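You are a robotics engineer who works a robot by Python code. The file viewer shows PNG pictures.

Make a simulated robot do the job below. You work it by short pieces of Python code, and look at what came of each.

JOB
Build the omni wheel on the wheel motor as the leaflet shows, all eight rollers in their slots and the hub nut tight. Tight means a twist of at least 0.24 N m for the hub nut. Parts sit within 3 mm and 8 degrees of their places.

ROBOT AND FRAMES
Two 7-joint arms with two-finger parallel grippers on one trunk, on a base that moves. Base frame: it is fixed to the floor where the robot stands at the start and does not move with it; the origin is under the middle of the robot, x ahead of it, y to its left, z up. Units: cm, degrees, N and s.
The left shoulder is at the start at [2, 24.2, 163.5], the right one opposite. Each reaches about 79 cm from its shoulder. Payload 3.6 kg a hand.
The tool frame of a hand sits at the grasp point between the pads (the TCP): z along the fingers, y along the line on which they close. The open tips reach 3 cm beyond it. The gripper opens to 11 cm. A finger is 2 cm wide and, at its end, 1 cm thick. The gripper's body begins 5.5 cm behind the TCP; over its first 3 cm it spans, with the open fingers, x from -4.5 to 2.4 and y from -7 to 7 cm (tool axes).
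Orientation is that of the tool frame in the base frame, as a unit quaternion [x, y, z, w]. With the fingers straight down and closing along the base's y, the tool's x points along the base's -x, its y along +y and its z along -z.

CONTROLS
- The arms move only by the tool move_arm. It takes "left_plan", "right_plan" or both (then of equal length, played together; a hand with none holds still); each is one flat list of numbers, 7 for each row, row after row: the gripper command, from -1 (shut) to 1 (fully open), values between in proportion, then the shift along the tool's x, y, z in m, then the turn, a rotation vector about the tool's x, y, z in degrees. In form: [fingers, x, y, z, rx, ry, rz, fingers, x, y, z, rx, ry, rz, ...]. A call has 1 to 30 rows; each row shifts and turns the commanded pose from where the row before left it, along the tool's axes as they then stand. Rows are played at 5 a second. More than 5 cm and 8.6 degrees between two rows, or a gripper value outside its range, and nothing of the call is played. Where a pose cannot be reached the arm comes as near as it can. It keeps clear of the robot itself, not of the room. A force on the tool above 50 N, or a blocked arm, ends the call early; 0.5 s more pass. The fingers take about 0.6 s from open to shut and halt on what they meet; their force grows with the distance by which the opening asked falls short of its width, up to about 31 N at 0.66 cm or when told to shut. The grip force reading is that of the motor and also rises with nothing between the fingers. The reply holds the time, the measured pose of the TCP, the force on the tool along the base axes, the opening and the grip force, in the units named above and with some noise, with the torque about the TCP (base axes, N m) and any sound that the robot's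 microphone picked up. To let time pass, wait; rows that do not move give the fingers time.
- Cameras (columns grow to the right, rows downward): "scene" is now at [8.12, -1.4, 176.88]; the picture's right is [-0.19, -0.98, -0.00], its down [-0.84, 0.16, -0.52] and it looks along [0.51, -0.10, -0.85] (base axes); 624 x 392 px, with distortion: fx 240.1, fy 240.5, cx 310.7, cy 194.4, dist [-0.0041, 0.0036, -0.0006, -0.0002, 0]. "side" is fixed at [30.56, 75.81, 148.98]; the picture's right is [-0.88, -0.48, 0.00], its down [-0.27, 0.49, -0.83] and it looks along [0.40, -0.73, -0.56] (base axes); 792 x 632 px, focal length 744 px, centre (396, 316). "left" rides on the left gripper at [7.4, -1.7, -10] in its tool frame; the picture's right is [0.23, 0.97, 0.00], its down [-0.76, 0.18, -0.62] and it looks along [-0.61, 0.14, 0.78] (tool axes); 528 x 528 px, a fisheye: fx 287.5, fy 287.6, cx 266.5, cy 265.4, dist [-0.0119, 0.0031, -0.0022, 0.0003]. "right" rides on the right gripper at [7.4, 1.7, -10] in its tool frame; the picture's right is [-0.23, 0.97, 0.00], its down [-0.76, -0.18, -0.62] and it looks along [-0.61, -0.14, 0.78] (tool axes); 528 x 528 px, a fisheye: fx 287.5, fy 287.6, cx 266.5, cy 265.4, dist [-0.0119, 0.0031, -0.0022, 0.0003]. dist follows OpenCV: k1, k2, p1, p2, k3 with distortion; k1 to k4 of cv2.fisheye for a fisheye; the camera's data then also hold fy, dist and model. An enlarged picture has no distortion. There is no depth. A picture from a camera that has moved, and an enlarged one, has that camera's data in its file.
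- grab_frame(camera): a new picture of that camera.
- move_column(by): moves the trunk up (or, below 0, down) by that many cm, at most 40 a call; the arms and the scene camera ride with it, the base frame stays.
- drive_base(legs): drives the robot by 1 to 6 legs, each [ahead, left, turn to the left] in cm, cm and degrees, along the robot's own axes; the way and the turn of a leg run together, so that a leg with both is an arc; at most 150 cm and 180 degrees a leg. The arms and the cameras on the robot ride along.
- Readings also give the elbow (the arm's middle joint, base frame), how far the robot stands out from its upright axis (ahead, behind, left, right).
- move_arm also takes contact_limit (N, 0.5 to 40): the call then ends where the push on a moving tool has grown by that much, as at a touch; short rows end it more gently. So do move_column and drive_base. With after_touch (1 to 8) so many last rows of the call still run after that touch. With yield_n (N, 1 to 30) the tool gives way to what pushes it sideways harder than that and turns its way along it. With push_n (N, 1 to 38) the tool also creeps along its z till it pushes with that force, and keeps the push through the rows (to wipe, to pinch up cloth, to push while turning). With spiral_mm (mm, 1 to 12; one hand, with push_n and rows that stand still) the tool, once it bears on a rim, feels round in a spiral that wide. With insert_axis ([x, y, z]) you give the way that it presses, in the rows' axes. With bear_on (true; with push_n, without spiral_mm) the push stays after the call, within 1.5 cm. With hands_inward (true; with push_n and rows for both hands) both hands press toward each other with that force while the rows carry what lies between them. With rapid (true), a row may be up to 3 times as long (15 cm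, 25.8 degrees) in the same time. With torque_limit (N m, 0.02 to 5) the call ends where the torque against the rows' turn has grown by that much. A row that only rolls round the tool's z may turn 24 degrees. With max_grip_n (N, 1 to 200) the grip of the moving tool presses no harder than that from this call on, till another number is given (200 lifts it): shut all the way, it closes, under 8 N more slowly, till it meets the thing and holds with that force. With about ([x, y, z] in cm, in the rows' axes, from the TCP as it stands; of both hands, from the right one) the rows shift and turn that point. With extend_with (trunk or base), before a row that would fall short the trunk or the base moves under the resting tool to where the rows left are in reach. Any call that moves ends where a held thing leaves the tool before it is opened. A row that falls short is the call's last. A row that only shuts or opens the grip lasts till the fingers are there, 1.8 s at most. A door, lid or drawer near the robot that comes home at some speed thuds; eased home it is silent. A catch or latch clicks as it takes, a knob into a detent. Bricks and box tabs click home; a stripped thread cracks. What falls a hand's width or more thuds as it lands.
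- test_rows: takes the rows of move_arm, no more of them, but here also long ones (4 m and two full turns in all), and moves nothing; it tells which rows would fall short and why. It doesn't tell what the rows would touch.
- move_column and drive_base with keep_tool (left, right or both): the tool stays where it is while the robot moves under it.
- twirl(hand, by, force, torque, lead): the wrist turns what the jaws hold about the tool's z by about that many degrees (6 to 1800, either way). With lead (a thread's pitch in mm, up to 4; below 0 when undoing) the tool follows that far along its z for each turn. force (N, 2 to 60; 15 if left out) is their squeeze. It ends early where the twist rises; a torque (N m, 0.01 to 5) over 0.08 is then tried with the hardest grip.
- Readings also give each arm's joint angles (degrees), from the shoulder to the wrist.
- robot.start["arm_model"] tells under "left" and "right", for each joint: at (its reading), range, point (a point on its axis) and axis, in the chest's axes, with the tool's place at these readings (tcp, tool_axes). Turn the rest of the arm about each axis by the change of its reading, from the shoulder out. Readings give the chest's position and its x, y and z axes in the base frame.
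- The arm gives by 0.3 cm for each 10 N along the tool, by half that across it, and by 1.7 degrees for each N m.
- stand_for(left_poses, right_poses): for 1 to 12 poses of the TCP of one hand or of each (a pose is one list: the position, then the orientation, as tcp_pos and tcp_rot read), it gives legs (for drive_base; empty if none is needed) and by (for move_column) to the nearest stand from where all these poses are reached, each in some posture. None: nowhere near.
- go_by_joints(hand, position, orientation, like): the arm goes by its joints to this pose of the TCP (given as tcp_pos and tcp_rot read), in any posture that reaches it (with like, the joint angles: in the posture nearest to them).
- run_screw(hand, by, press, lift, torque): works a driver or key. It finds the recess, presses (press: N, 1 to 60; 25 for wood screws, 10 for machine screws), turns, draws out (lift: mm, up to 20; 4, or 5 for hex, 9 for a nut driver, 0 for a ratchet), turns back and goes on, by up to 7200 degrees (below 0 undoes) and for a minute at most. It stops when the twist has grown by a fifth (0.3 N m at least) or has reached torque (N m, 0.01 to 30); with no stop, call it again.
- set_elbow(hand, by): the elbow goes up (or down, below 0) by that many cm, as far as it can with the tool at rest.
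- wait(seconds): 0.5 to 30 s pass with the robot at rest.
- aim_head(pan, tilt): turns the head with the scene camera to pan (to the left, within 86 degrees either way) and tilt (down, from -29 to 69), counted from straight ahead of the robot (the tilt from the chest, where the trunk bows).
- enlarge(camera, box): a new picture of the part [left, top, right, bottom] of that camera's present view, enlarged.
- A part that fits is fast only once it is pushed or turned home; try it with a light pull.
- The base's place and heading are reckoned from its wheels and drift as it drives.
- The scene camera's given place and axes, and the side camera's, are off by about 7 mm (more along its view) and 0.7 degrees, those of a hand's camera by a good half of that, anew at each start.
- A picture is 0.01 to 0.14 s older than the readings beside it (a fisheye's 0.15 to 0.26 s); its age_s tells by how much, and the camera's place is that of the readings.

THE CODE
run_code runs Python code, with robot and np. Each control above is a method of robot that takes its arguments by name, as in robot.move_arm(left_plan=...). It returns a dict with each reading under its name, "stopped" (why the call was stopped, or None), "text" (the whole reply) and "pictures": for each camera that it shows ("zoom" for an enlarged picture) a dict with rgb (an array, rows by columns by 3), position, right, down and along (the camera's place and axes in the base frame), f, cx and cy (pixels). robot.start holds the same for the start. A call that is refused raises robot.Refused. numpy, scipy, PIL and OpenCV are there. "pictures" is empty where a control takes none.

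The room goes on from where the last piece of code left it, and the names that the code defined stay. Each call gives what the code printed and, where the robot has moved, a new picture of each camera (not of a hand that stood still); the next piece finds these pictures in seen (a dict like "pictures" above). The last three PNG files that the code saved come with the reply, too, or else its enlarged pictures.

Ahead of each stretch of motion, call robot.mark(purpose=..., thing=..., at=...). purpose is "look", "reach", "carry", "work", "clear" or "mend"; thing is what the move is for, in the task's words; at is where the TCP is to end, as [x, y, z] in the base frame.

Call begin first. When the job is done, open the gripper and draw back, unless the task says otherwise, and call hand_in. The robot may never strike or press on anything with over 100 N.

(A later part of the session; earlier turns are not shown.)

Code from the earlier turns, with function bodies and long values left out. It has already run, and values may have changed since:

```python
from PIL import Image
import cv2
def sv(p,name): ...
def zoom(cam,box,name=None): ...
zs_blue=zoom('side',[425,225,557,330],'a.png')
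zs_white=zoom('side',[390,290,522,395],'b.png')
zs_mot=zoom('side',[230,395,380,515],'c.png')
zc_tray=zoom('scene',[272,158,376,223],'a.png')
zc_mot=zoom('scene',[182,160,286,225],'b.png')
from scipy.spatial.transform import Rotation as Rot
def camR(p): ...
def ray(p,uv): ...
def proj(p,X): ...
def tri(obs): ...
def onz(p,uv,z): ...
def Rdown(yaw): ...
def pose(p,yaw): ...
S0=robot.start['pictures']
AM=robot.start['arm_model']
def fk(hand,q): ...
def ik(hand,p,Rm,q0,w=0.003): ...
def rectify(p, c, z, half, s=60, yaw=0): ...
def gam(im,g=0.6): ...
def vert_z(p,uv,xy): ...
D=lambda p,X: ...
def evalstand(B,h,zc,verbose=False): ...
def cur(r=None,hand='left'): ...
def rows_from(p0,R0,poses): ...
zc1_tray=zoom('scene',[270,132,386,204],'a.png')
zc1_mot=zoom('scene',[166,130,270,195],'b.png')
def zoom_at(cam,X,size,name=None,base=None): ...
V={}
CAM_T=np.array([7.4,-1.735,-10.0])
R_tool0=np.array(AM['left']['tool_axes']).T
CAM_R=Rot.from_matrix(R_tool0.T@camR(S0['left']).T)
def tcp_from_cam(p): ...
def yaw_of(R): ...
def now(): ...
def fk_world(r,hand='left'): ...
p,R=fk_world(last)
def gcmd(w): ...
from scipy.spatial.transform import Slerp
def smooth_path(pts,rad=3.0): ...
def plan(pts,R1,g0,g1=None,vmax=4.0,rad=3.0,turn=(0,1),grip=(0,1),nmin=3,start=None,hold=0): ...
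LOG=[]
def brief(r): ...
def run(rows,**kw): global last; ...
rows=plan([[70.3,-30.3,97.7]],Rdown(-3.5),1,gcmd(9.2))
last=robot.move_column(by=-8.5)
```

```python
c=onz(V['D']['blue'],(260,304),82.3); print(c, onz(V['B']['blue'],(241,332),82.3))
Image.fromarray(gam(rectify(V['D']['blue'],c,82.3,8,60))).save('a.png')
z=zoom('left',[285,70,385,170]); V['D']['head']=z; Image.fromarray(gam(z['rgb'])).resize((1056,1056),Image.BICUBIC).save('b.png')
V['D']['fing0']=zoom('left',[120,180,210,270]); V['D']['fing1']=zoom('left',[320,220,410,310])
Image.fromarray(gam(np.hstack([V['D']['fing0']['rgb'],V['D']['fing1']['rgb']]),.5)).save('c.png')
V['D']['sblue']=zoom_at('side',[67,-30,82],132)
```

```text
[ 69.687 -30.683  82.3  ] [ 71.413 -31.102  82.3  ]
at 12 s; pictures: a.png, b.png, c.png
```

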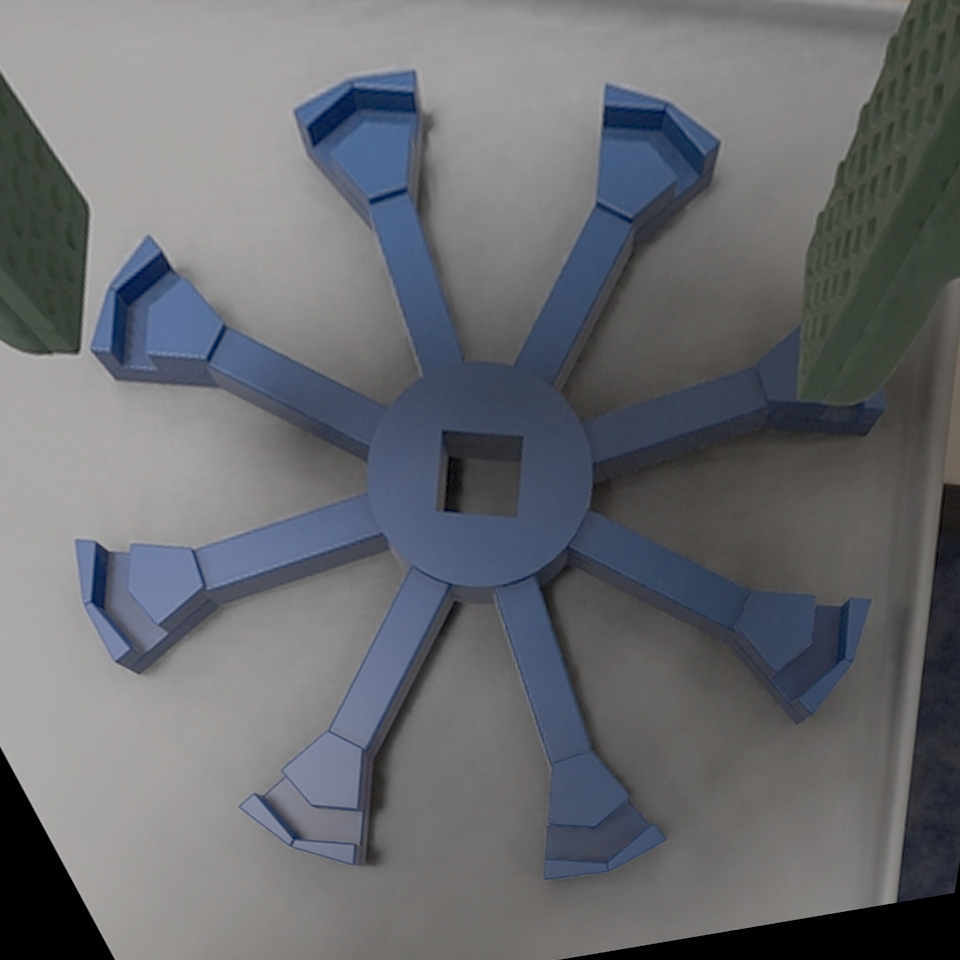

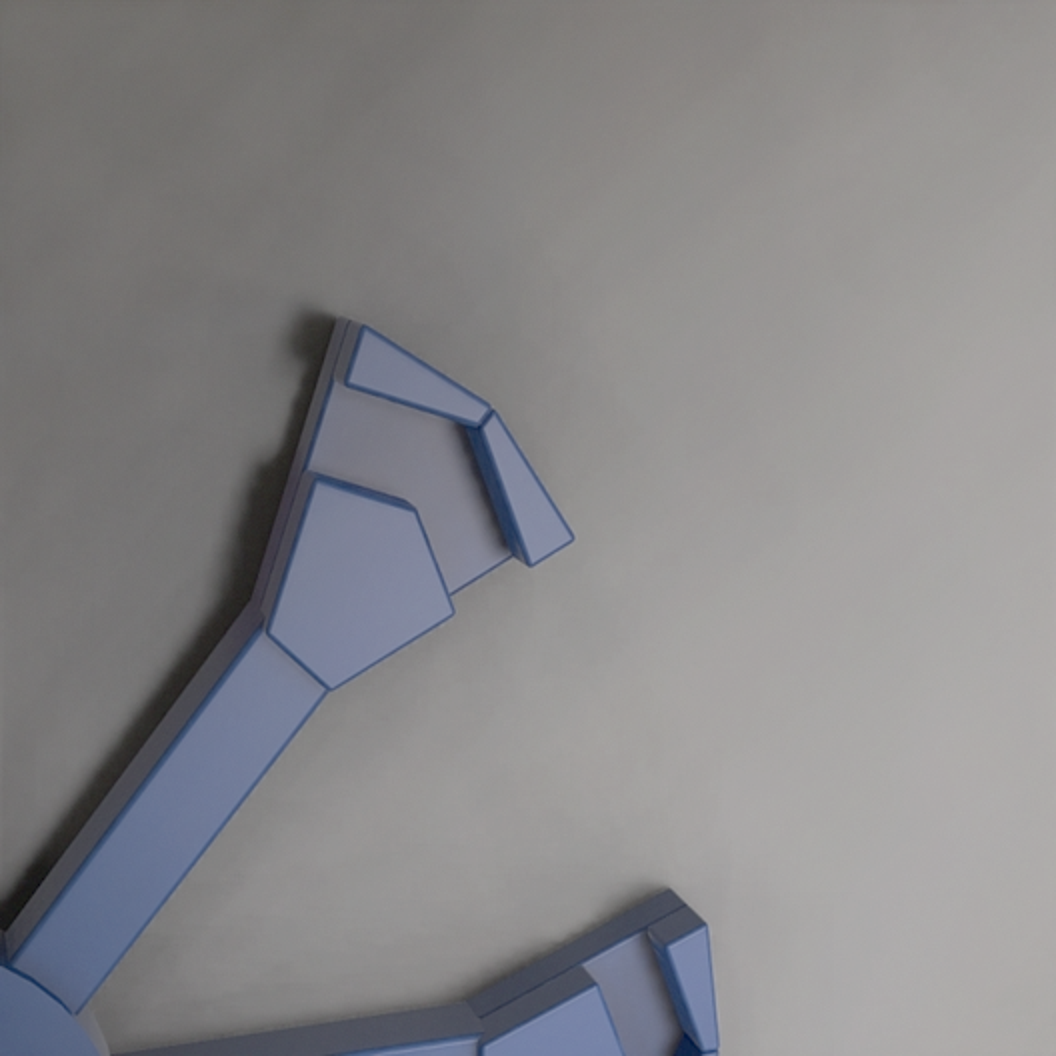

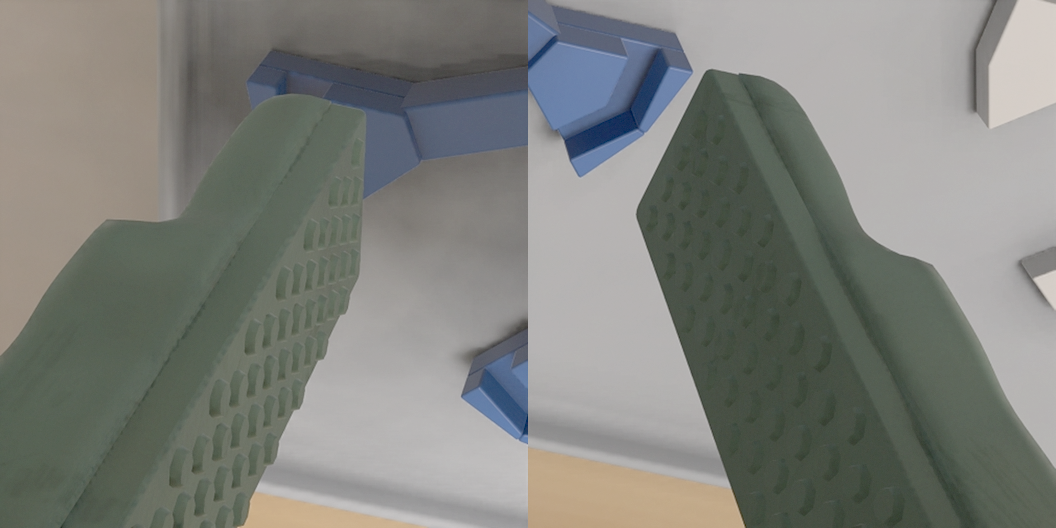

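```python
from scipy.ndimage import map_coordinates, gaussian_filter
from scipy.sparse import lil_matrix
PR={}; PRI={}   # values, priors (mean, sigma)
def setp(n,v,s=None,m=None):
    PR[n]=np.array(v,float).copy()
    if s is not None: PRI[n]=(np.array(v if m is None else m,float).copy(),np.broadcast_to(np.array(s,float),PR[n].shape).copy())
def RV(v): return cv2.Rodrigues(np.radians(np.array(v,float)))[0]
def RZ(a): 
    c,s=np.cos(np.radians(a)),np.sin(np.radians(a)); return np.array([[c,-s,0],[s,c,0],[0,0,1.]])
ST={}  # stops: measured tool pose
def add_stop(name,r,pic):
    pc,Rc=tcp_from_cam(pic); pr,Rr=cur(r); pf,Rf=fk_world(r)
    ST[name]=dict(p=(pc+pr)/2,R=Rot.concatenate([Rc,Rr]).mean().as_matrix(),w=r['left_gripper_width'],pc=pc,pr=pr,pf=pf,Rc=Rc,Rr=Rr,Rf=Rf)
    setp('st_'+name,np.zeros(6),[.06,.06,.06,.07,.07,.07])
def tool_pose(Q,name):
    d=Q['st_'+name]; return ST[name]['p']+d[:3],RV(d[3:])@ST[name]['R']
CAM_Rm=CAM_R.as_matrix(); SIDE_R=camR(S0['side']).T; SIDE_P=np.array(S0['side']['position'])
def cam_pose(Q,cam):
    if cam=='side': d=Q['side']; return SIDE_P+d[:3],RV(d[3:])@SIDE_R
    if cam.startswith('sc'): d=Q[cam]; return SC[cam][0]+d[:3],RV(d[3:])@SC[cam][1]
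    p,R=tool_pose(Q,cam); d=Q['he']
    return p+R@(CAM_T+d[:3]),R@RV(d[3:])@CAM_Rm
SC={}
def cam_deps(cam): return ['side'] if cam=='side' else [cam] if cam.startswith('sc') else ['he','st_'+cam]
def pj(Q,cam,pic,X):
    p,R=cam_pose(Q,cam); c=(X-p)@R
    return np.stack([pic['f']*c[...,0]/c[...,2]+pic['cx'],pic['f']*c[...,1]/c[...,2]+pic['cy']],-1)
def cal(pic,cam,Q=None):
    p,R=cam_pose(Q or PR,cam); q=dict(pic); q.update(position=p,right=R[:,0],down=R[:,1],along=R[:,2]); return q
def circ(r,z,n=24,a0=0,a1=360):
    a=np.radians(np.linspace(a0,a1,n,endpoint=False)+(a1-a0)/n/2); c=np.stack([r*np.cos(a),r*np.sin(a),0*a+z],1); t=np.stack([-np.sin(a),np.cos(a),0*a],1)*0.03
    return np.stack([c-t,c+t],1)
def rep(segs,n=8):
    s=np.array(segs,float); return np.concatenate([s@RZ(360/n*k).T for k in range(n)])
def mir(segs):
    s=np.array(segs,float); return np.concatenate([s,s*[1,-1,1]])
def sub(segs,m,lo=.15,hi=.85):
    s=np.array(segs,float); t=np.linspace(lo,hi,m) if m>1 else np.array([.5]); d=s[:,1]-s[:,0]
    c=s[:,None,0]+t[None,:,None]*d[:,None]; u=(d/np.linalg.norm(d,axis=1,keepdims=True))[:,None]*0.03
    return np.stack([c-u,c+u],2).reshape(-1,2,3)
C22,S22=np.cos(np.pi/8),np.sin(np.pi/8)
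def sp(r,l,z): return [r*C22+l*S22,r*S22-l*C22,z]
def m_white(Q):  # origin: top of the flat plate
    a,b,c,sw,hb,hh,rb=Q['dw']
    return np.concatenate([rep(mir(np.concatenate([sub([[[5.1,a,0],[b,a,0]]],4),sub([[[b,a,0],sp(c,0,0)]],3),sub([[sp(2.3,sw,0),sp(5.1,sw,0)]],5)]))),
        rep(sub([[[hh,-hh,hb],[hh,hh,hb]]],5),4),circ(rb,hb)])
def m_blue(Q):   # origin: top of hub
    a,b,c,sw,zs,hh,rb,ri,ro,zh=Q['db']; T=S22/C22
    return np.concatenate([rep(mir(np.concatenate([sub([[[5.15,a,zh],[ri,a,zh]]],3),sub([[[b,a,zh],sp(c,0,zh)]],3),sub([[[ri,a,zh],[ri,ri*T,zh]]],2,.25,.75),sub([[[ro,a,zh],[ro,ro*T,zh]]],3),sub([[sp(2.3,sw,zs),sp(5.1,sw,zs)]],5)]))),
        rep(sub([[[hh,-hh,0],[hh,hh,0]]],5),4),circ(rb,0,32)])
def place(M,v):
    R=RZ(v[3]) if len(v)==4 else RV([v[4],v[5],0])@RZ(v[3])
    return M@R.T+v[:3]
def m_fing(Q,name,which):
    hw,zt,dl=Q['df']; y=ST[name]['w']/2+dl; S=[]
    for sg,kind in which:
        if kind=='far': S.append(sub([[[-hw,sg*y,-1.5],[-hw,sg*y,zt]]],10,.05,.92))
        if kind=='near': S.append(sub([[[hw,sg*y,-1.5],[hw,sg*y,zt]]],10,.05,.92))
        if kind=='tip': S.append(sub([[[-hw,sg*y,zt],[hw,sg*y,zt]]],8))
    p,R=tool_pose(Q,name); return np.concatenate(S)@R.T+p
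OB={}
def add_ob(name,cam,pic,fn,deps,sig=0.7,mask=None,**kw):
    im=np.sqrt(pic['rgb'].astype(np.float32)/255)*255
    OB[name]=dict(cam=cam,pic=pic,fn=fn,deps=list(set(deps+cam_deps(cam))),im=gaussian_filter(im,(.7,.7,0)),sig=sig,mask=mask,**kw)
def green_mask(pic,d=5):
    a=cv2.GaussianBlur(pic['rgb'],(0,0),1.5).astype(float); m=(a[...,1]>a[...,0]*1.06+.5)&(a[...,1]>a[...,2]*1.1+.5)
    m=cv2.morphologyEx(m.astype(np.uint8),cv2.MORPH_OPEN,np.ones((5,5),np.uint8)); return cv2.dilate(m,np.ones((2*d+1,2*d+1),np.uint8))>0
def match(name,W,thr=2.0):
    o=OB[name]
    if o.get('points') is not None: return
    uv=pj(PR,o['cam'],o['pic'],o['fn'](PR)); c=uv.mean(1); t=uv[:,1]-uv[:,0]; t/=np.linalg.norm(t,axis=1,keepdims=True)+1e-9; n=np.stack([-t[:,1],t[:,0]],1)
    s=np.arange(-W-1,W+1.01,.25); H,Wd=o['im'].shape[:2]
    pts=c[:,None,None]+s[None,:,None,None]*n[:,None,None]+np.array([-2,-1,0,1,2])[None,None,:,None]*t[:,None,None]
    pr=np.stack([map_coordinates(o['im'][...,k],[pts[...,1],pts[...,0]],order=1,mode='nearest').mean(2) for k in range(o['im'].shape[2])],-1)
    g=np.linalg.norm(pr[:,4:]-pr[:,:-4],axis=-1); ss=s[2:-2]
    pk=np.zeros(g.shape,bool); pk[:,1:-1]=(g[:,1:-1]>=g[:,2:])&(g[:,1:-1]>g[:,:-2])
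    sc=np.where(pk,np.sqrt(g)*np.exp(-.5*(ss/(W*.7))**2),0); k=sc.argmax(1); ar=np.arange(len(c))
    ok=(sc[ar,k]>0)&(g[ar,k]>thr)&(c[:,0]>3)&(c[:,0]<Wd-4)&(c[:,1]>3)&(c[:,1]<H-4)
    if o['mask'] is not None: ok&=~o['mask'][np.clip(c[:,1].round().astype(int),0,H-1),np.clip(c[:,0].round().astype(int),0,Wd-1)]
    o.update(ok=ok,n=n[ok],m=(c+ss[k][:,None]*n)[ok])
def res_ob(Q,name):
    o=OB[name]
    if o.get('points') is not None: return ((pj(Q,o['cam'],o['pic'],o['fn'](Q))-o['points'])/o['sig']).ravel()
    uv=pj(Q,o['cam'],o['pic'],o['fn'](Q)[o['ok']].mean(1)); return ((uv-o['m'])*o['n']).sum(1)/o['sig']
def solve(names,free,Ws=(6,4,2.5,2.5),extra=None,verbose=True):
    idx={};k=0
    for f in free: idx[f]=slice(k,k+len(PR[f])); k+=len(PR[f])
    for W in Ws:
        for n in names: match(n,W)
        for it in range(4):
            Hh=np.eye(k)*1e-6; gr=np.zeros(k)
            for n in names:
                r0=res_ob(PR,n)
                if not len(r0): continue
                J=np.zeros((len(r0),k))
                for f in free:
                    if f in OB[n]['deps']:
                        for j in range(len(PR[f])):
                            Q=dict(PR); v=PR[f].copy(); v[j]+=1e-4; Q[f]=v; J[:,idx[f].start+j]=(res_ob(Q,n)-r0)/1e-4
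                w=np.ones(len(r0)) if OB[n].get('points') is not None else 1/(1+(r0/max(1.2,W/2))**2)
                Hh+=J.T@(J*w[:,None]); gr+=J.T@(w*r0)
            for f in free:
                if f in PRI:
                    m,s=PRI[f]; ii=np.arange(idx[f].start,idx[f].stop); Hh[ii,ii]+=1/s**2; gr[ii]+=(PR[f]-m)/s**2
            if extra:
                r0=extra(PR); J=np.zeros((len(r0),k))
                for f in free:
                    for j in range(len(PR[f])):
                        Q=dict(PR); v=PR[f].copy(); v[j]+=1e-4; Q[f]=v; J[:,idx[f].start+j]=(extra(Q)-r0)/1e-4
                Hh+=J.T@J; gr+=J.T@r0
            dx=-np.linalg.solve(Hh,gr)
            for f in free: PR[f]=PR[f]+dx[idx[f]]
    sd=np.sqrt(np.diag(np.linalg.inv(Hh)))
    if verbose:
        print(' '.join('%s:%d/%.2f'%(n,len(res_ob(PR,n)),np.median(np.abs(res_ob(PR,n)))*OB[n]['sig']) for n in names))
        for f in free: print('  ',f,PR[f].round(3),'+-',sd[idx[f]].round(3))
def draw(name,sc=2,g=.6):
    o=OB[name]; im=cv2.resize(gam(o['pic']['rgb'],g),None,fx=sc,fy=sc,interpolation=cv2.INTER_CUBIC)
    for nn in [k for k in OB if OB[k]['pic'] is o['pic']]:
        oo=OB[nn]; uv=pj(PR,oo['cam'],oo['pic'],oo['fn'](PR))
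        if uv.ndim==3: uv=uv.mean(1)
        for u in uv:
            if np.abs(u).max()<5000: cv2.circle(im,tuple(np.round(((u+.5)*sc-.5)*16).astype(int).tolist()),24,(255,255,0) if nn==name else (255,0,255),-1,cv2.LINE_AA,4)
    return im
def show(ims,fn):
    h=max(i.shape[0] for i in ims); Image.fromarray(np.hstack([np.pad(i,((0,h-i.shape[0]),(0,0),(0,0))) for i in ims])).save(fn)
setp('he',np.zeros(6),[.4,.4,.4,.4,.4,.4]); setp('side',np.zeros(6),[1,1,1,.7,.7,.7])
setp('dw',[1.70,7.08,7.4,.4,1.55,.715,1.5],.2); setp('db',[1.72,7.1,7.4,.4,-.2,.715,2.0,6.07,6.74,0],.2); setp('df',[1,3,0.0],[.1,.03,.03])
for k in 'ABCD': add_stop(k,V[k]['r'],V[k]['blue'])
setp('white',[68.6,-11.8,81.3,-6]); setp('blue0',[70.3,-30.7,82,-3.5]); setp('blue1',[68.5,-30,82,-3.5])
# rough start by hand-picked points
def pts_ob(name,cam,pic,pose,L,uv): add_ob(name,cam,pic,lambda Q:place(np.array(L,float),Q[pose]),[pose],sig=3,points=np.array(uv,float))
def crn(k,s,b=7.08,a=1.7): return RZ(45*k)@[b,s*a,0]
pts_ob('pwS','side',zs_white,'white',[[0,0,1.55]],[(390,225)])
pts_ob('pwA','A',V['A']['white'],'white',[[0,0,1.55],crn(4,1),crn(4,-1),crn(0,1),crn(0,-1),crn(6,1),crn(6,-1),crn(2,1)],[(237,302),(194,79),(308,77),(261,435),(177,437),(30,325),(25,242),(449,234)])
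pts_ob('pwD','D',V['D']['white'],'white',[[0,0,1.55]],[(260,311)])
pts_ob('pbS','side',zs_blue,'blue0',[[0,0,0]],[(397,293)])
pts_ob('pbA','A',V['A']['blue'],'blue0',[[0,0,0]],[(303,281)])
pts_ob('pbB','B',V['B']['blue'],'blue0',[[0,0,0],crn(4,1),crn(4,-1),crn(0,1),crn(0,-1),crn(2,1),crn(6,-1)],[(241,332),(238,75),(347,107),(244,513),(162,494),(452,333),(36,228)])
pts_ob('pbD','D',V['D']['blue'],'blue1',[[0,0,0],crn(4,1),crn(4,-1),crn(0,1),crn(0,-1),crn(2,1),crn(6,-1)],[(260,304),(261,67),(368,101),(260,453),(190,439),(450,309),(70,214)])
pts_ob('pbS1','side',V['D']['side'],'blue1',[[0,0,0]],[(478,495)])
def fp(name,L): 
    def fn(Q):
        p,R=tool_pose(Q,name); return (np.array(L,float)*[1,ST[name]['w']/2,1])@R.T+p
    return fn
add_ob('pfD0','D',V['D']['fing0'],fp('D',[[1,-1,3],[-1,-1,3]]),['st_D'],sig=5,points=np.array([(367,108),(359,277.)]))
add_ob('pfD1','D',V['D']['fing1'],fp('D',[[1,1,3],[-1,1,3]]),['st_D'],sig=5,points=np.array([(708-528,67),(635-528,211.)]))
add_ob('pfSA','side',V['A']['side'],fp('A',[[1,-1,3],[-1,-1,3]]),['st_A'],sig=3,points=np.array([(577,437),(522,412.)]))
add_ob('pfSD','side',V['D']['side'],fp('D',[[1,-1,3],[-1,-1,3]]),['st_D'],sig=3,points=np.array([(541,281),(479,264.)]))
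def ex0(Q): return np.array([(Q['blue0'][2]-Q['blue1'][2])/.005,(Q['blue0'][2]-Q['white'][2]-.7)/.3])
solve([n for n in OB if n[0]=='p'],['he','side','white','blue0','blue1','st_A','st_B','st_D'],Ws=(3,3),extra=ex0)
```

```text
pwS:2/4.27 pwA:16/0.83 pwD:2/3.19 pbS:2/4.36 pbA:2/1.83 pbB:14/1.23 pbD:14/1.25 pbS1:2/17.40 pfD0:4/5.23 pfD1:4/4.43 pfSA:4/1.24 pfSD:4/5.42
   he [ 0.08   0.008 -0.079 -0.129  0.045  0.088] +- [0.073 0.088 0.076 0.285 0.263 0.223]
   side [ 0.143 -0.644 -0.443  0.219 -0.501  0.464] +- [0.503 0.669 0.579 0.272 0.324 0.249]
   white [ 69.727 -11.972  80.588  -5.881] +- [0.097 0.097 0.124 0.397]
   blue0 [ 71.723 -30.932  81.353  -4.075] +- [0.087 0.096 0.093 0.401]
   blue1 [ 69.81  -30.633  81.353  -4.434] +- [0.079 0.075 0.093 0.421]
   st_A [ 0.038  0.005 -0.014  0.001 -0.028 -0.   ] +- [0.052 0.054 0.054 0.069 0.069 0.069]
   st_B [ 0.052 -0.007 -0.018 -0.004 -0.016  0.001] +- [0.053 0.055 0.057 0.069 0.069 0.07 ]
   st_D [-0.09   0.004  0.033  0.005  0.046  0.009] +- [0.052 0.055 0.054 0.069 0.07  0.069]
at 12 s; pictures: none, as the robot has not moved
```

```python
zn=zoom_at('left',[70.0,-30.5,82],240); zsn=zoom_at('side',[70.3,-30.3,87],132,'b.png')
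show([V['D']['blue']['rgb'],zn['rgb']],'a.png')
show([V['C']['blue']['rgb'],V['D']['sblue']['rgb']],'c.png')
print(onz(cal(zs_blue,'side'),(397,293),81.35),onz(cal(V['D']['side'],'side'),(478,495),81.35), zn['age_s'],zsn['age_s'],zn['position'],V['D']['blue']['position'])
```

```text
[ 71.939 -31.052  81.35 ] [ 68.964 -30.475  81.35 ] 0.16 0.014 [ 62.92 -31.62  99.14] [ 62.92 -31.62  99.14]
at 12 s; pictures: b.png, a.png, c.png
```

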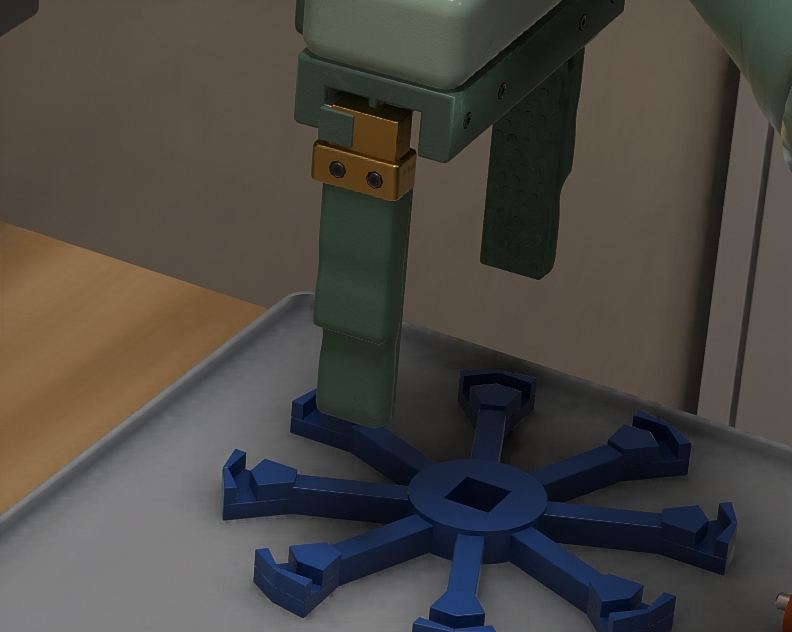

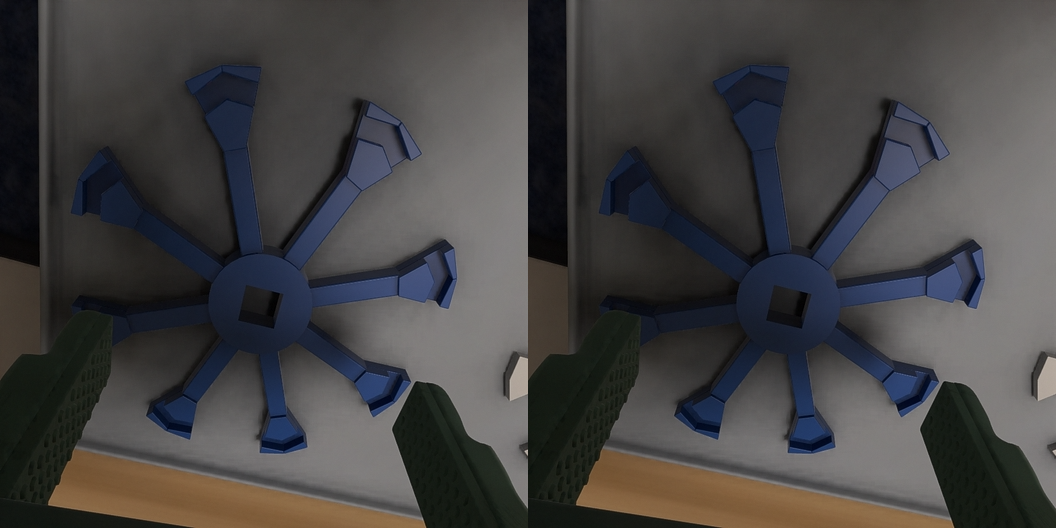

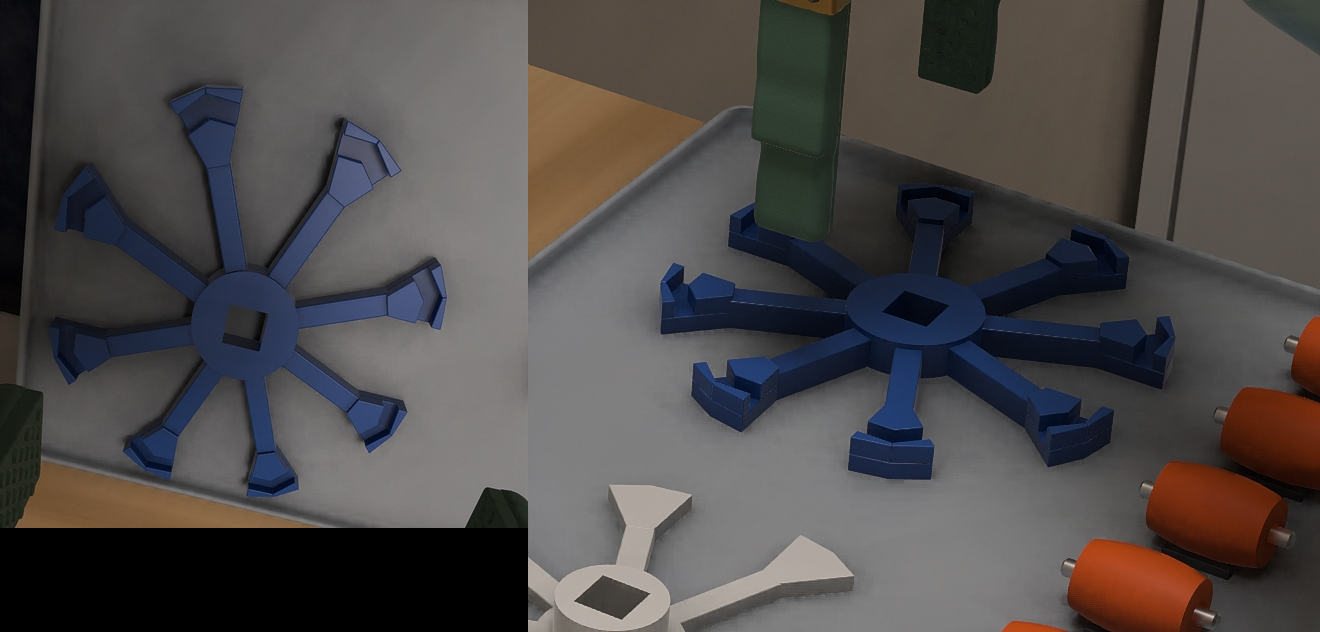

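```python
last=robot.wait(seconds=1.0); brief(last)
V['E']=dict(r=last,blue=zoom_at('left',[68.0,-30.5,81.3],250,'a.png'),white=zoom_at('left',[69.3,-11.8,81],150),side=zoom_at('side',[70.3,-30.3,87],132),sblue=zoom_at('side',[66.5,-30,82],132,'b.png'),full=robot.grab_frame(camera='left')['pictures']['left'],
  fing0=zoom('left',[120,180,210,270]),fing1=zoom('left',[320,220,410,310]))
print(onz(cal(V['E']['side'],'side'),(478,495),81.35))
```

```text
t 13.1 stopped None | tcp [70.33, -30.37, 89.06] cam-tcp [ 70.36 -30.31  89.2 ] ypr [-3.67 -0.06  0.03] | F [0.7, -0.3, 0.5] T [-0.04, 0.0, -0.02] w 9.19 gf 0.2 | q [38.1, -13.5, -11.8, 69.1, 43.7, -132.0, 80.9] chest [21.99, -21.37, 127.42]
[ 68.964 -30.475  81.35 ]
at 13 s; pictures: scene, side, a.png, b.png
```

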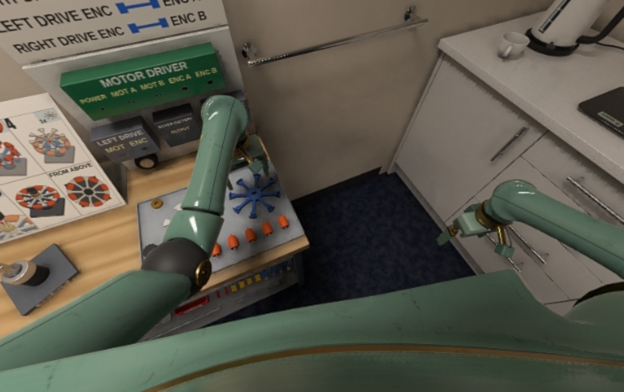

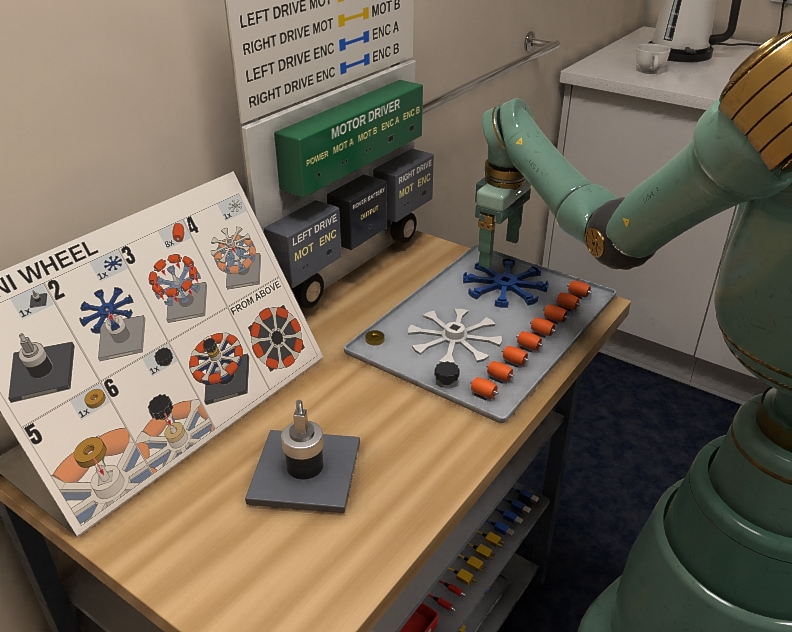

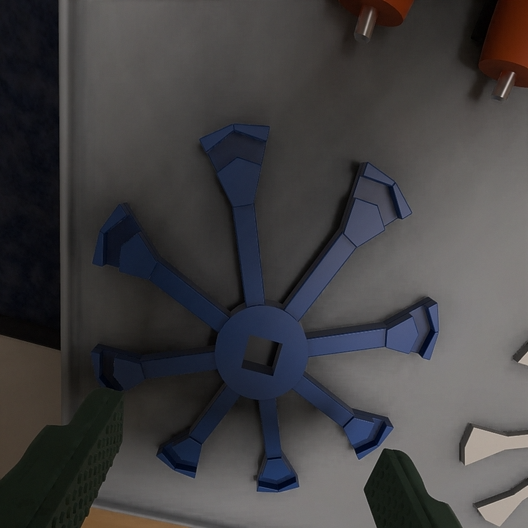

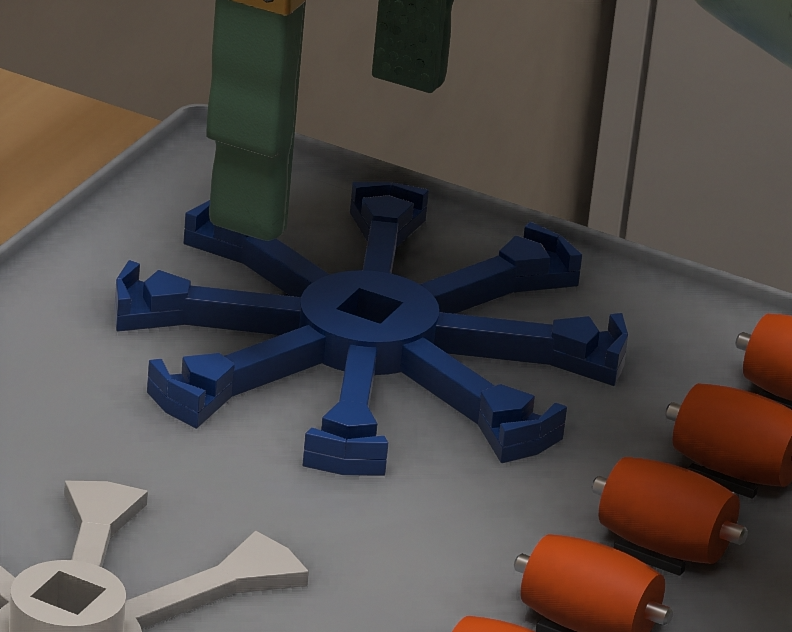

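```python
add_stop('E',V['E']['r'],V['E']['blue'])
del OB['pbD']
pts_ob('pbE','E',V['E']['blue'],'blue1',[[0,0,0],crn(4,1),crn(4,-1),crn(0,1),crn(0,-1),crn(2,1),crn(6,-1)],[(261,355),(270,127),(367,163),(256,493),(195,478),(431,360),(93,266)])
solve([n for n in OB if n[0]=='p'],['he','side','white','blue0','blue1','st_A','st_B','st_D','st_E'],Ws=(3,3),extra=ex0)
def ob_plate(name,cam,pic,pose,kind,mask=True):
    mf,dn=(m_white,'dw') if kind=='w' else (m_blue,'db')
    add_ob(name,cam,pic,lambda Q:place(mf(Q),Q[pose]),[pose,dn],mask=green_mask(pic) if mask else None)
for k in 'ABCDE': ob_plate('w'+k,k,V[k]['white'],'white','w')
for k in 'ABC': ob_plate('b'+k,k,V[k]['blue'],'blue0','b')
ob_plate('bE','E',V['E']['blue'],'blue1','b'); ob_plate('bS1','side',V['E']['sblue'],'blue1','b')
ob_plate('wS','side',zs_white,'white','w'); ob_plate('bS','side',zs_blue,'blue0','b')
def ob_fing(name,cam,pic,stop,which,sig=1.0): add_ob(name,cam,pic,lambda Q:m_fing(Q,stop,which),['df','st_'+stop],sig=sig)
for k in 'ADE':
    ob_fing('f0'+k,k,V[k]['fing0'],k,[(-1,'far'),(-1,'near'),(-1,'tip')],1.5); ob_fing('f1'+k,k,V[k]['fing1'],k,[(1,'far'),(1,'near'),(1,'tip')],1.5)
for k in 'ABCE': ob_fing('fS'+k,'side',V[k]['side'],k,[(-1,'far'),(-1,'tip')])
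plates=[n for n in OB if n[0] in 'wb']
def ex1(Q): return np.array([(Q['blue0'][2]-Q['blue1'][2])/.005])
STS=['st_'+k for k in 'ABCDE']
solve(plates+[n for n in OB if n.startswith('pf')],['he','side','white','blue0','blue1']+STS,Ws=(6,4),extra=ex1,verbose=False)
solve(plates+[n for n in OB if n[0]=='f'],['he','side','white','blue0','blue1','dw','db','df']+STS,Ws=(6,4,3,2.5,2),extra=ex1)
show([draw('bE'),draw('wA')],'a.png'); show([draw('f0E',1),draw('f1E',1),draw('fSA',1)],'b.png'); show([draw('bS1')],'c.png')
for k in 'ABCDE':
    p,R=tool_pose(PR,k); print(k,p,'cam',ST[k]['pc']-p,'read',ST[k]['pr']-p,'fk',ST[k]['pf']-p)
```

```text
pwS:2/0.55 pwA:16/0.91 pwD:2/2.01 pbS:2/0.39 pbA:2/0.96 pbB:14/0.85 pbS1:2/1.49 pfD0:4/1.77 pfD1:4/3.10 pfSA:4/0.67 pfSD:4/0.67 pbE:14/0.79
   he [-0.019  0.018  0.028 -0.079  0.037 -0.066] +- [0.072 0.088 0.076 0.286 0.26  0.222]
   side [ 0.728 -0.05  -0.026  0.111  0.153  0.392] +- [0.5   0.67  0.579 0.271 0.32  0.248]
   white [ 69.765 -12.001  80.452  -5.709] +- [0.096 0.097 0.123 0.396]
   blue0 [ 71.714 -30.916  81.345  -3.914] +- [0.087 0.096 0.091 0.399]
   blue1 [ 68.78  -30.278  81.345  -5.252] +- [0.074 0.079 0.091 0.451]
   st_A [ 0.007 -0.017 -0.017 -0.008 -0.004 -0.002] +- [0.052 0.054 0.054 0.069 0.069 0.069]
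   st_B [-0.009  0.001 -0.016 -0.001  0.006 -0.   ] +- [0.053 0.055 0.057 0.069 0.069 0.07 ]
   st_D [ 0.019  0.033  0.021  0.017 -0.001  0.002] +- [0.051 0.056 0.053 0.069 0.07  0.069]
   st_E [-0.02  -0.017  0.012 -0.004  0.004  0.001] +- [0.054 0.058 0.056 0.07  0.07  0.07 ]
wA:227/0.24 wB:236/0.01 wC:236/0.01 wD:232/0.23 wE:232/0.23 bA:177/0.24 bB:307/0.26 bC:305/0.25 bE:303/0.25 bS1:288/0.23 wS:231/0.25 bS:305/0.24 f0A:24/0.31 f1A:26/0.24 f0D:26/0.88 f1D:28/0.23 f0E:26/0.88 f1E:28/0.23 fSA:18/0.26 fSB:17/0.74 fSC:18/0.16 fSE:18/0.18
   he [ 0.121 -0.133 -0.167 -0.416 -0.123 -0.34 ] +- [0.017 0.014 0.04  0.03  0.035 0.049]
   side [ 0.242 -0.352 -0.227  0.065  0.068  0.604] +- [0.134 0.218 0.131 0.017 0.017 0.057]
   white [ 69.603 -11.916  80.822  -5.618] +- [0.033 0.042 0.048 0.057]
   blue0 [ 71.659 -30.854  81.477  -4.087] +- [0.029 0.028 0.047 0.059]
   blue1 [ 68.698 -30.308  81.473  -5.011] +- [0.028 0.028 0.047 0.061]
   dw [1.692 7.115 7.44  0.392 1.33  0.723 1.504] +- [0.004 0.015 0.016 0.002 0.004 0.003 0.004]
   db [ 1.694  7.117  7.445  0.392 -0.204  0.724  2.004  6.104  6.729 -0.016] +- [0.004 0.015 0.016 0.002 0.003 0.003 0.005 0.013 0.014 0.003]
   df [0.995 3.001 0.094] +- [0.003 0.03  0.01 ]
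   st_A [-0.021 -0.036 -0.028  0.082  0.032 -0.082] +- [0.034 0.038 0.029 0.038 0.039 0.035]
   st_B [ 0.008 -0.001 -0.082  0.084  0.154 -0.05 ] +- [0.028 0.029 0.029 0.037 0.04  0.034]
   st_C [ 0.02  -0.009 -0.014 -0.046 -0.118  0.025] +- [0.028 0.029 0.029 0.037 0.039 0.034]
   st_D [-0.002  0.055  0.099 -0.053 -0.019  0.011] +- [0.03  0.03  0.033 0.046 0.047 0.041]
   st_E [-0.006 -0.007  0.026 -0.131 -0.031  0.075] +- [0.028 0.029 0.03  0.035 0.041 0.034]
A [ 60.186 -15.74   97.615] cam [0.038 0.073 0.021] read [ 0.004 -0.     0.035] fk [-0.001 -0.002  0.082]
B [ 70.298 -30.334  97.621] cam [-0.027 -0.102  0.025] read [0.012 0.104 0.139] fk [-0.05  -0.113  0.09 ]
C [ 70.278 -30.348  97.705] cam [-0.041 -0.1   -0.046] read [0.002 0.118 0.075] fk [-0.069  0.113  0.072]
D [ 70.32  -30.35   89.219] cam [ 0.093 -0.01  -0.08 ] read [-0.09  -0.1   -0.119] fk [-0.039  0.071  0.019]
E [ 70.338 -30.346  89.155] cam [0.019 0.039 0.043] read [-0.008 -0.024 -0.095] fk [-0.043  0.051  0.003]
at 13 s; pictures: b.png, c.png
```

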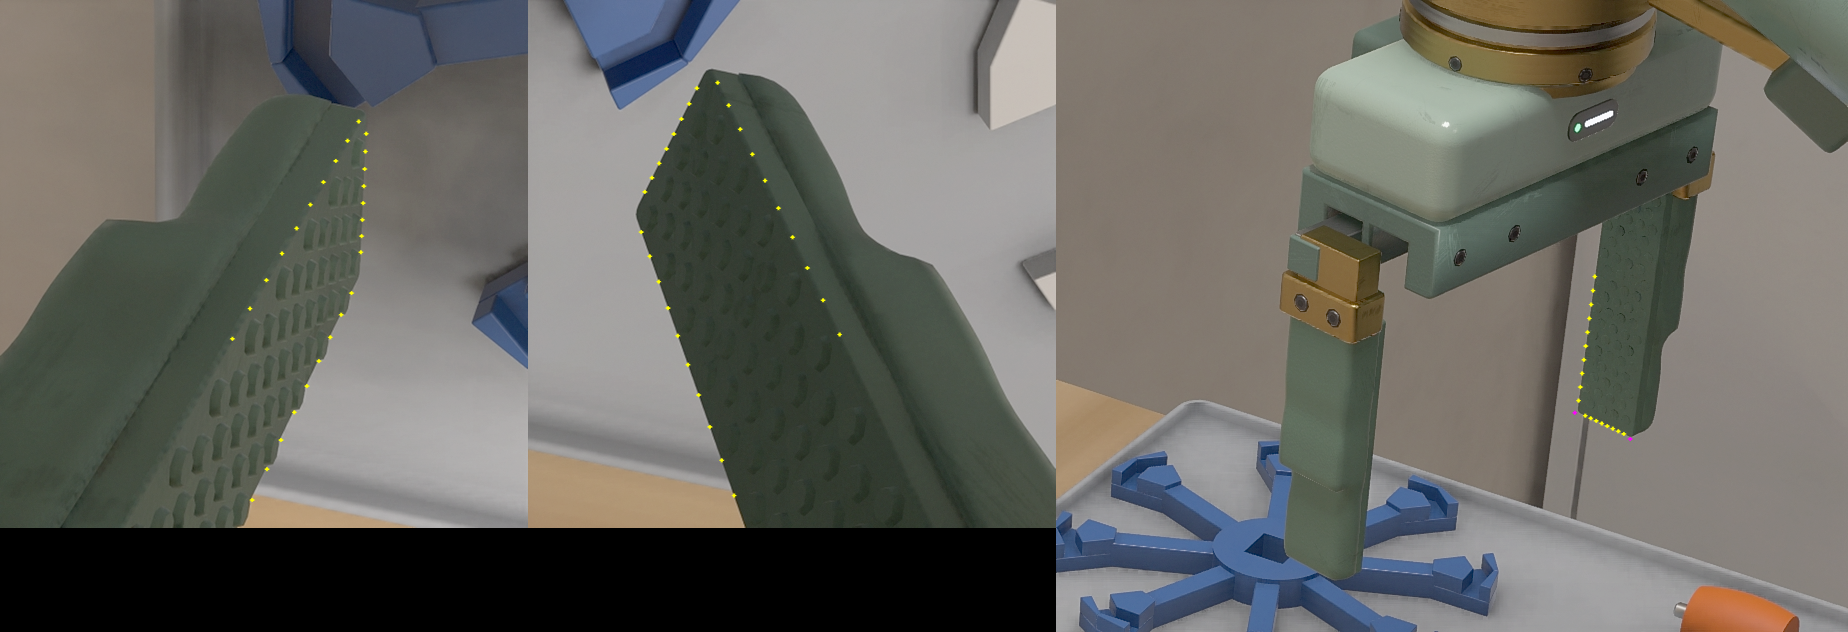

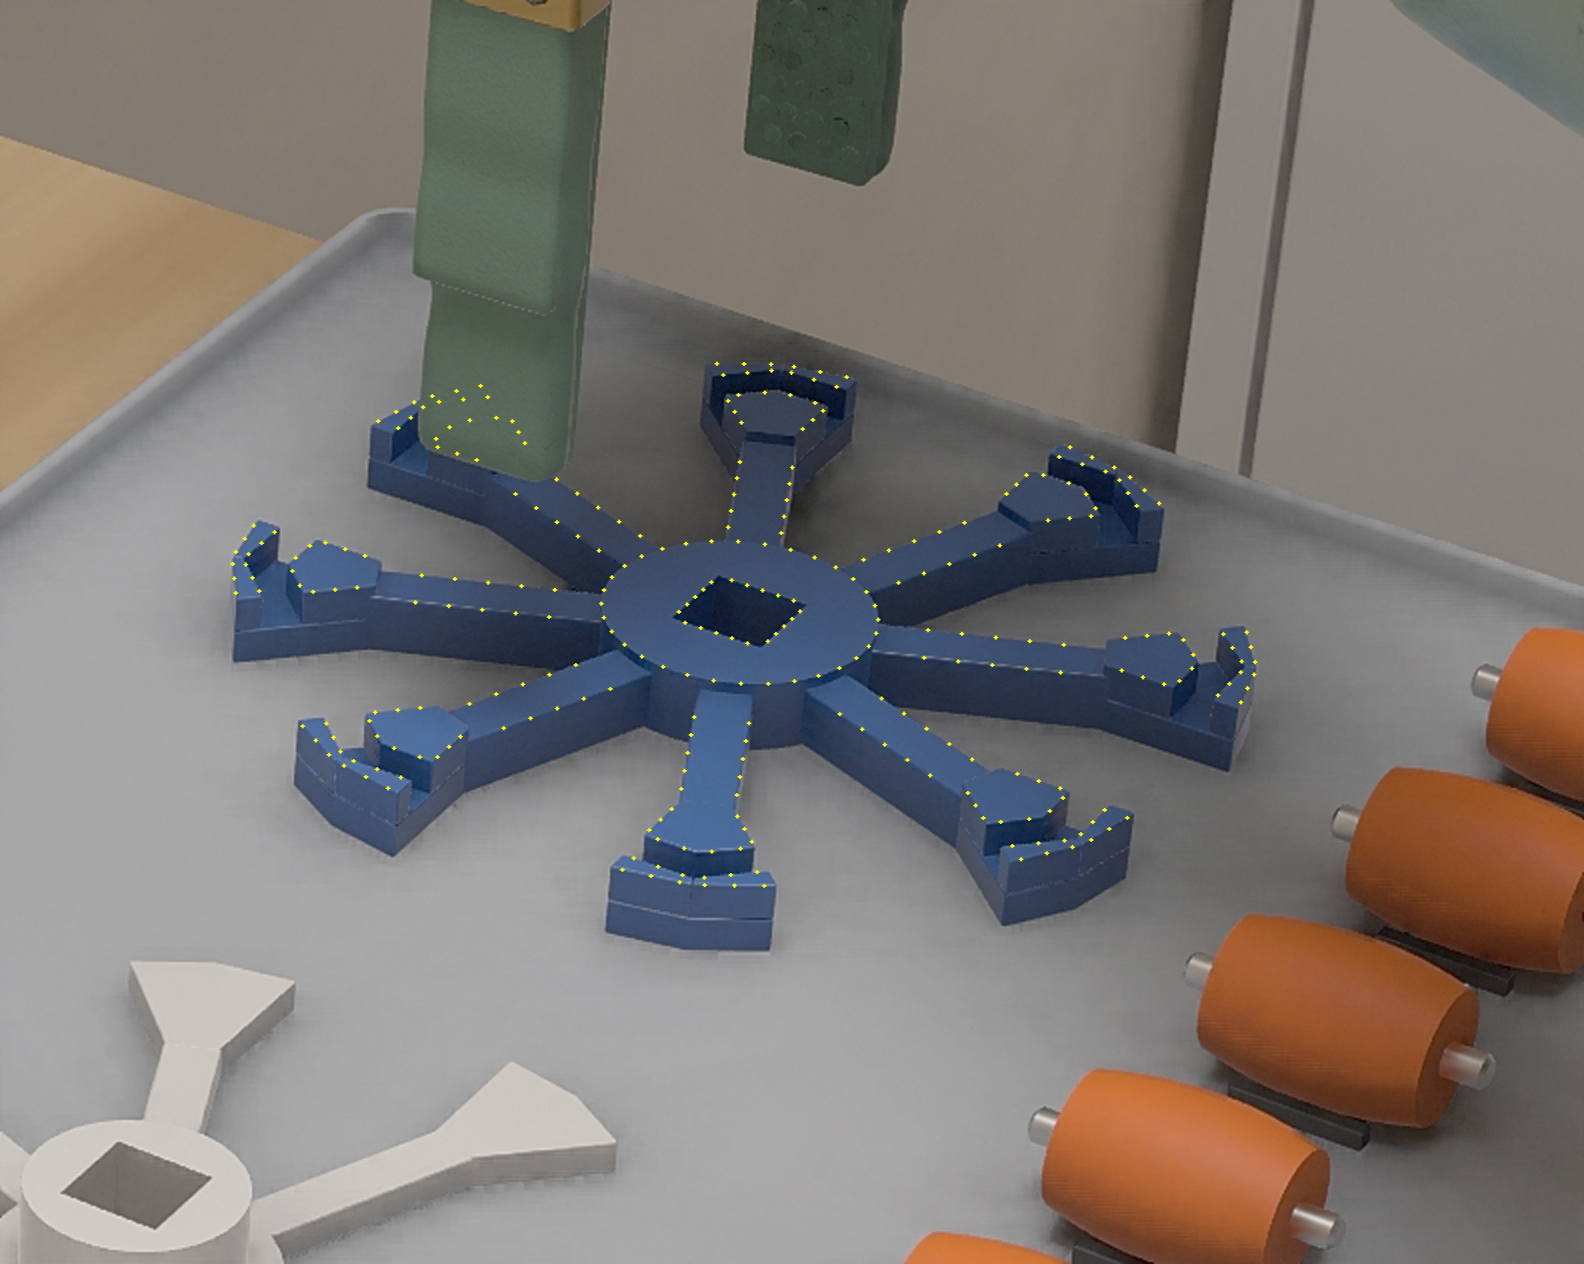

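```python
def sil(A,d,ts,rf,C):
    A=np.array(A,float); d=np.array(d,float); d/=np.linalg.norm(d); ts=np.array(ts,float)
    v=C-A; h=v@d; e1=v-h*d; D=np.linalg.norm(e1); e1/=D; e2=np.cross(d,e1); out=[]
    for sg in (1,-1):
        P2=[]
        for dt in (-.02,.02):
            t=ts+dt; r=rf(t); dr=(rf(t+1e-3)-rf(t-1e-3))/2e-3
            c=np.clip((r+dr*(h-t))/D,-1,1); s=sg*np.sqrt(1-c*c)
            P2.append(A+t[:,None]*d+r[:,None]*(c[:,None]*e1+s[:,None]*e2))
        out.append(np.stack(P2,1))
    return np.concatenate(out)
def arc(A,d,r,C,a0,a1,n):
    A=np.array(A,float); d=np.array(d,float); v=C-A; e1=v-(v@d)*d; e1/=np.linalg.norm(e1); e2=np.cross(d,e1)
    return circ(r,0,n,a0,a1)@np.array([e1,e2,d])+A
Z=np.array([0,0,1.])
def m_motor(Q,cam,parts=('base','collar','sq','stud'),pose='motor'):
    v=Q[pose]; hb,zb,rc,hs,zq,rs,zt=Q['dm']; C=cam_pose(Q,cam)[0]; A=v[:3]; S=[]   # origin: top of collar
    if 'base' in parts: S.append(place(rep(sub([[[hb,-hb,zb],[hb,hb,zb]]],14,.05,.95),4),v))
    if 'collar' in parts: S.append(arc(A,Z,rc,C,-135,135,24))
    if 'sq' in parts or 'sqtop' in parts:
        cl=RZ(-v[3])@(C-A); sx,sy=np.sign(cl[0]),np.sign(cl[1]); lo=.15 if 'sq' in parts else 1.4
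        S.append(place(sub([[[sx*hs,-sy*hs,lo],[sx*hs,-sy*hs,zq]],[[-sx*hs,sy*hs,lo],[-sx*hs,sy*hs,zq]]],10,0,.92),v))
        S.append(place(sub([[[sx*hs,-hs,zq],[sx*hs,hs,zq]],[[-hs,sy*hs,zq],[hs,sy*hs,zq]]],4),v))
    if 'stud' in parts:
        S.append(sil(A,Z,np.linspace(zq+.3,zt-.15,8),lambda t:rs+0*t,C)); S.append(arc(A+zt*Z,Z,rs-.03,C,110,250,6))
    return np.concatenate(S)
def add_sc(name,pic): SC[name]=(np.array(pic['position']),camR(pic).T); setp(name,np.zeros(6),[.8,.8,.8,.7,.7,.7])
add_sc('sc0',zc_tray); add_sc('sc1',zc1_tray)
pts_ob('q1','sc0',zc_tray,'white',[[0,0,1.33]],[(214,161.5)]); pts_ob('q2','sc0',zc_tray,'blue0',[[0,0,0]],[(439,111)])
pts_ob('q3','sc1',zc1_tray,'white',[[0,0,1.33]],[(202,143)]); pts_ob('q4','sc1',zc1_tray,'blue0',[[0,0,0]],[(440,94)])
setp('motor',[73.3,23,87.1,22.9]); setp('dm',[6,-6.08,1.5,.67,2.8,.4,4.5],.2)
bc=[[6,-6,-6.08],[-6,-6,-6.08],[-6,6,-6.08],[6,6,-6.08],[0,0,4.5]]
pts_ob('q5','side',zs_mot,'motor',bc,[(213,185),(685,222),(607,588),(82,543),(364,34)])
pts_ob('q6','sc0',zc_mot,'motor',bc,[(342,99),(409,205),(266,276),(204,166),(263,106)])
pts_ob('q7','sc1',zc1_mot,'motor',bc,[(362,116),(439,232),(267,314),(197,190),(257,101)])
solve(['q%d'%i for i in range(1,8)],['sc0','sc1','motor'],Ws=(3,3))
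ob_plate('wc0','sc0',zc_tray,'white','w');ob_plate('bc0','sc0',zc_tray,'blue0','b');ob_plate('wc1','sc1',zc1_tray,'white','w');ob_plate('bc1','sc1',zc1_tray,'blue0','b')
def ob_motor(name,cam,pic,parts=('base','collar','sq','stud'),mask=None,pose='motor'): add_ob(name,cam,pic,lambda Q:m_motor(Q,cam,parts,pose),[pose,'dm'],mask=mask)
ob_motor('mS','side',zs_mot);ob_motor('mc0','sc0',zc_mot);ob_motor('mc1','sc1',zc1_mot)
solve(['wc0','bc0','wc1','bc1','mS','mc0','mc1'],['sc0','sc1','motor','dm'],Ws=(5,4,3,2.5,2))
for i in range(1,8): del OB['q%d'%i]
for n in [n for n in OB if n[0]=='p']+['wB','wC']: del OB[n]
show([draw('mS',1),draw('mc1',2)],'a.png')
show([gam(V['A']['rolL']['rgb']),gam(V['A']['rolR']['rgb']),gam(V['A']['nut']['rgb'])],'b.png')
sb=cal(V['E']['sblue'],'side')
for top,mid,bot in [((1254/2,698/2),(1252/2,735/2),None),((610/2,872/2),(608/2,900/2),(605/2,932/2)),((775/2,886/2),(773/2,917/2),(770/2,950/2)),((236/2,600/2),(234/2,630/2),(232/2,662/2))][1:]:
    X=onz(sb,top,81.46); print(X,vert_z(sb,mid,X),vert_z(sb,bot,X))
```

```text
q1:2/0.14 q2:2/0.51 q3:2/0.55 q4:2/0.63 q5:10/1.37 q6:10/0.92 q7:10/0.99
   sc0 [-0.057 -0.087 -0.176 -0.268  0.085  0.5  ] +- [0.623 0.665 0.573 0.298 0.337 0.262]
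   sc1 [ 0.029 -0.024 -0.122 -0.295  0.18   0.42 ] +- [0.556 0.615 0.539 0.298 0.365 0.273]
   motor [73.423 23.076 87.035 23.296] +- [0.121 0.143 0.183 0.248]
wc0:236/0.01 bc0:304/0.24 wc1:236/0.01 bc1:300/0.25 mS:125/0.26 mc0:128/0.26 mc1:127/0.25
   sc0 [-0.433 -0.554  0.013 -0.166 -0.011  0.822] +- [0.116 0.107 0.088 0.045 0.071 0.031]
   sc1 [-0.566 -0.592 -0.077 -0.143 -0.068  0.826] +- [0.079 0.078 0.073 0.036 0.06  0.03 ]
   motor [73.243 23.355 87.365 23.075] +- [0.009 0.011 0.015 0.045]
   dm [ 5.995 -6.119  1.501  0.675  2.799  0.393  4.437] +- [0.003 0.008 0.004 0.003 0.013 0.004 0.012]
[ 67.56 -22.93  81.46] 80.99493948375795 80.4600192005593
[ 65.423 -23.73   81.46 ] 80.94675046591803 80.39635640569244
[ 75.21  -26.986  81.46 ] 80.9468475620094 80.39709293599374
at 13 s; pictures: b.png
```

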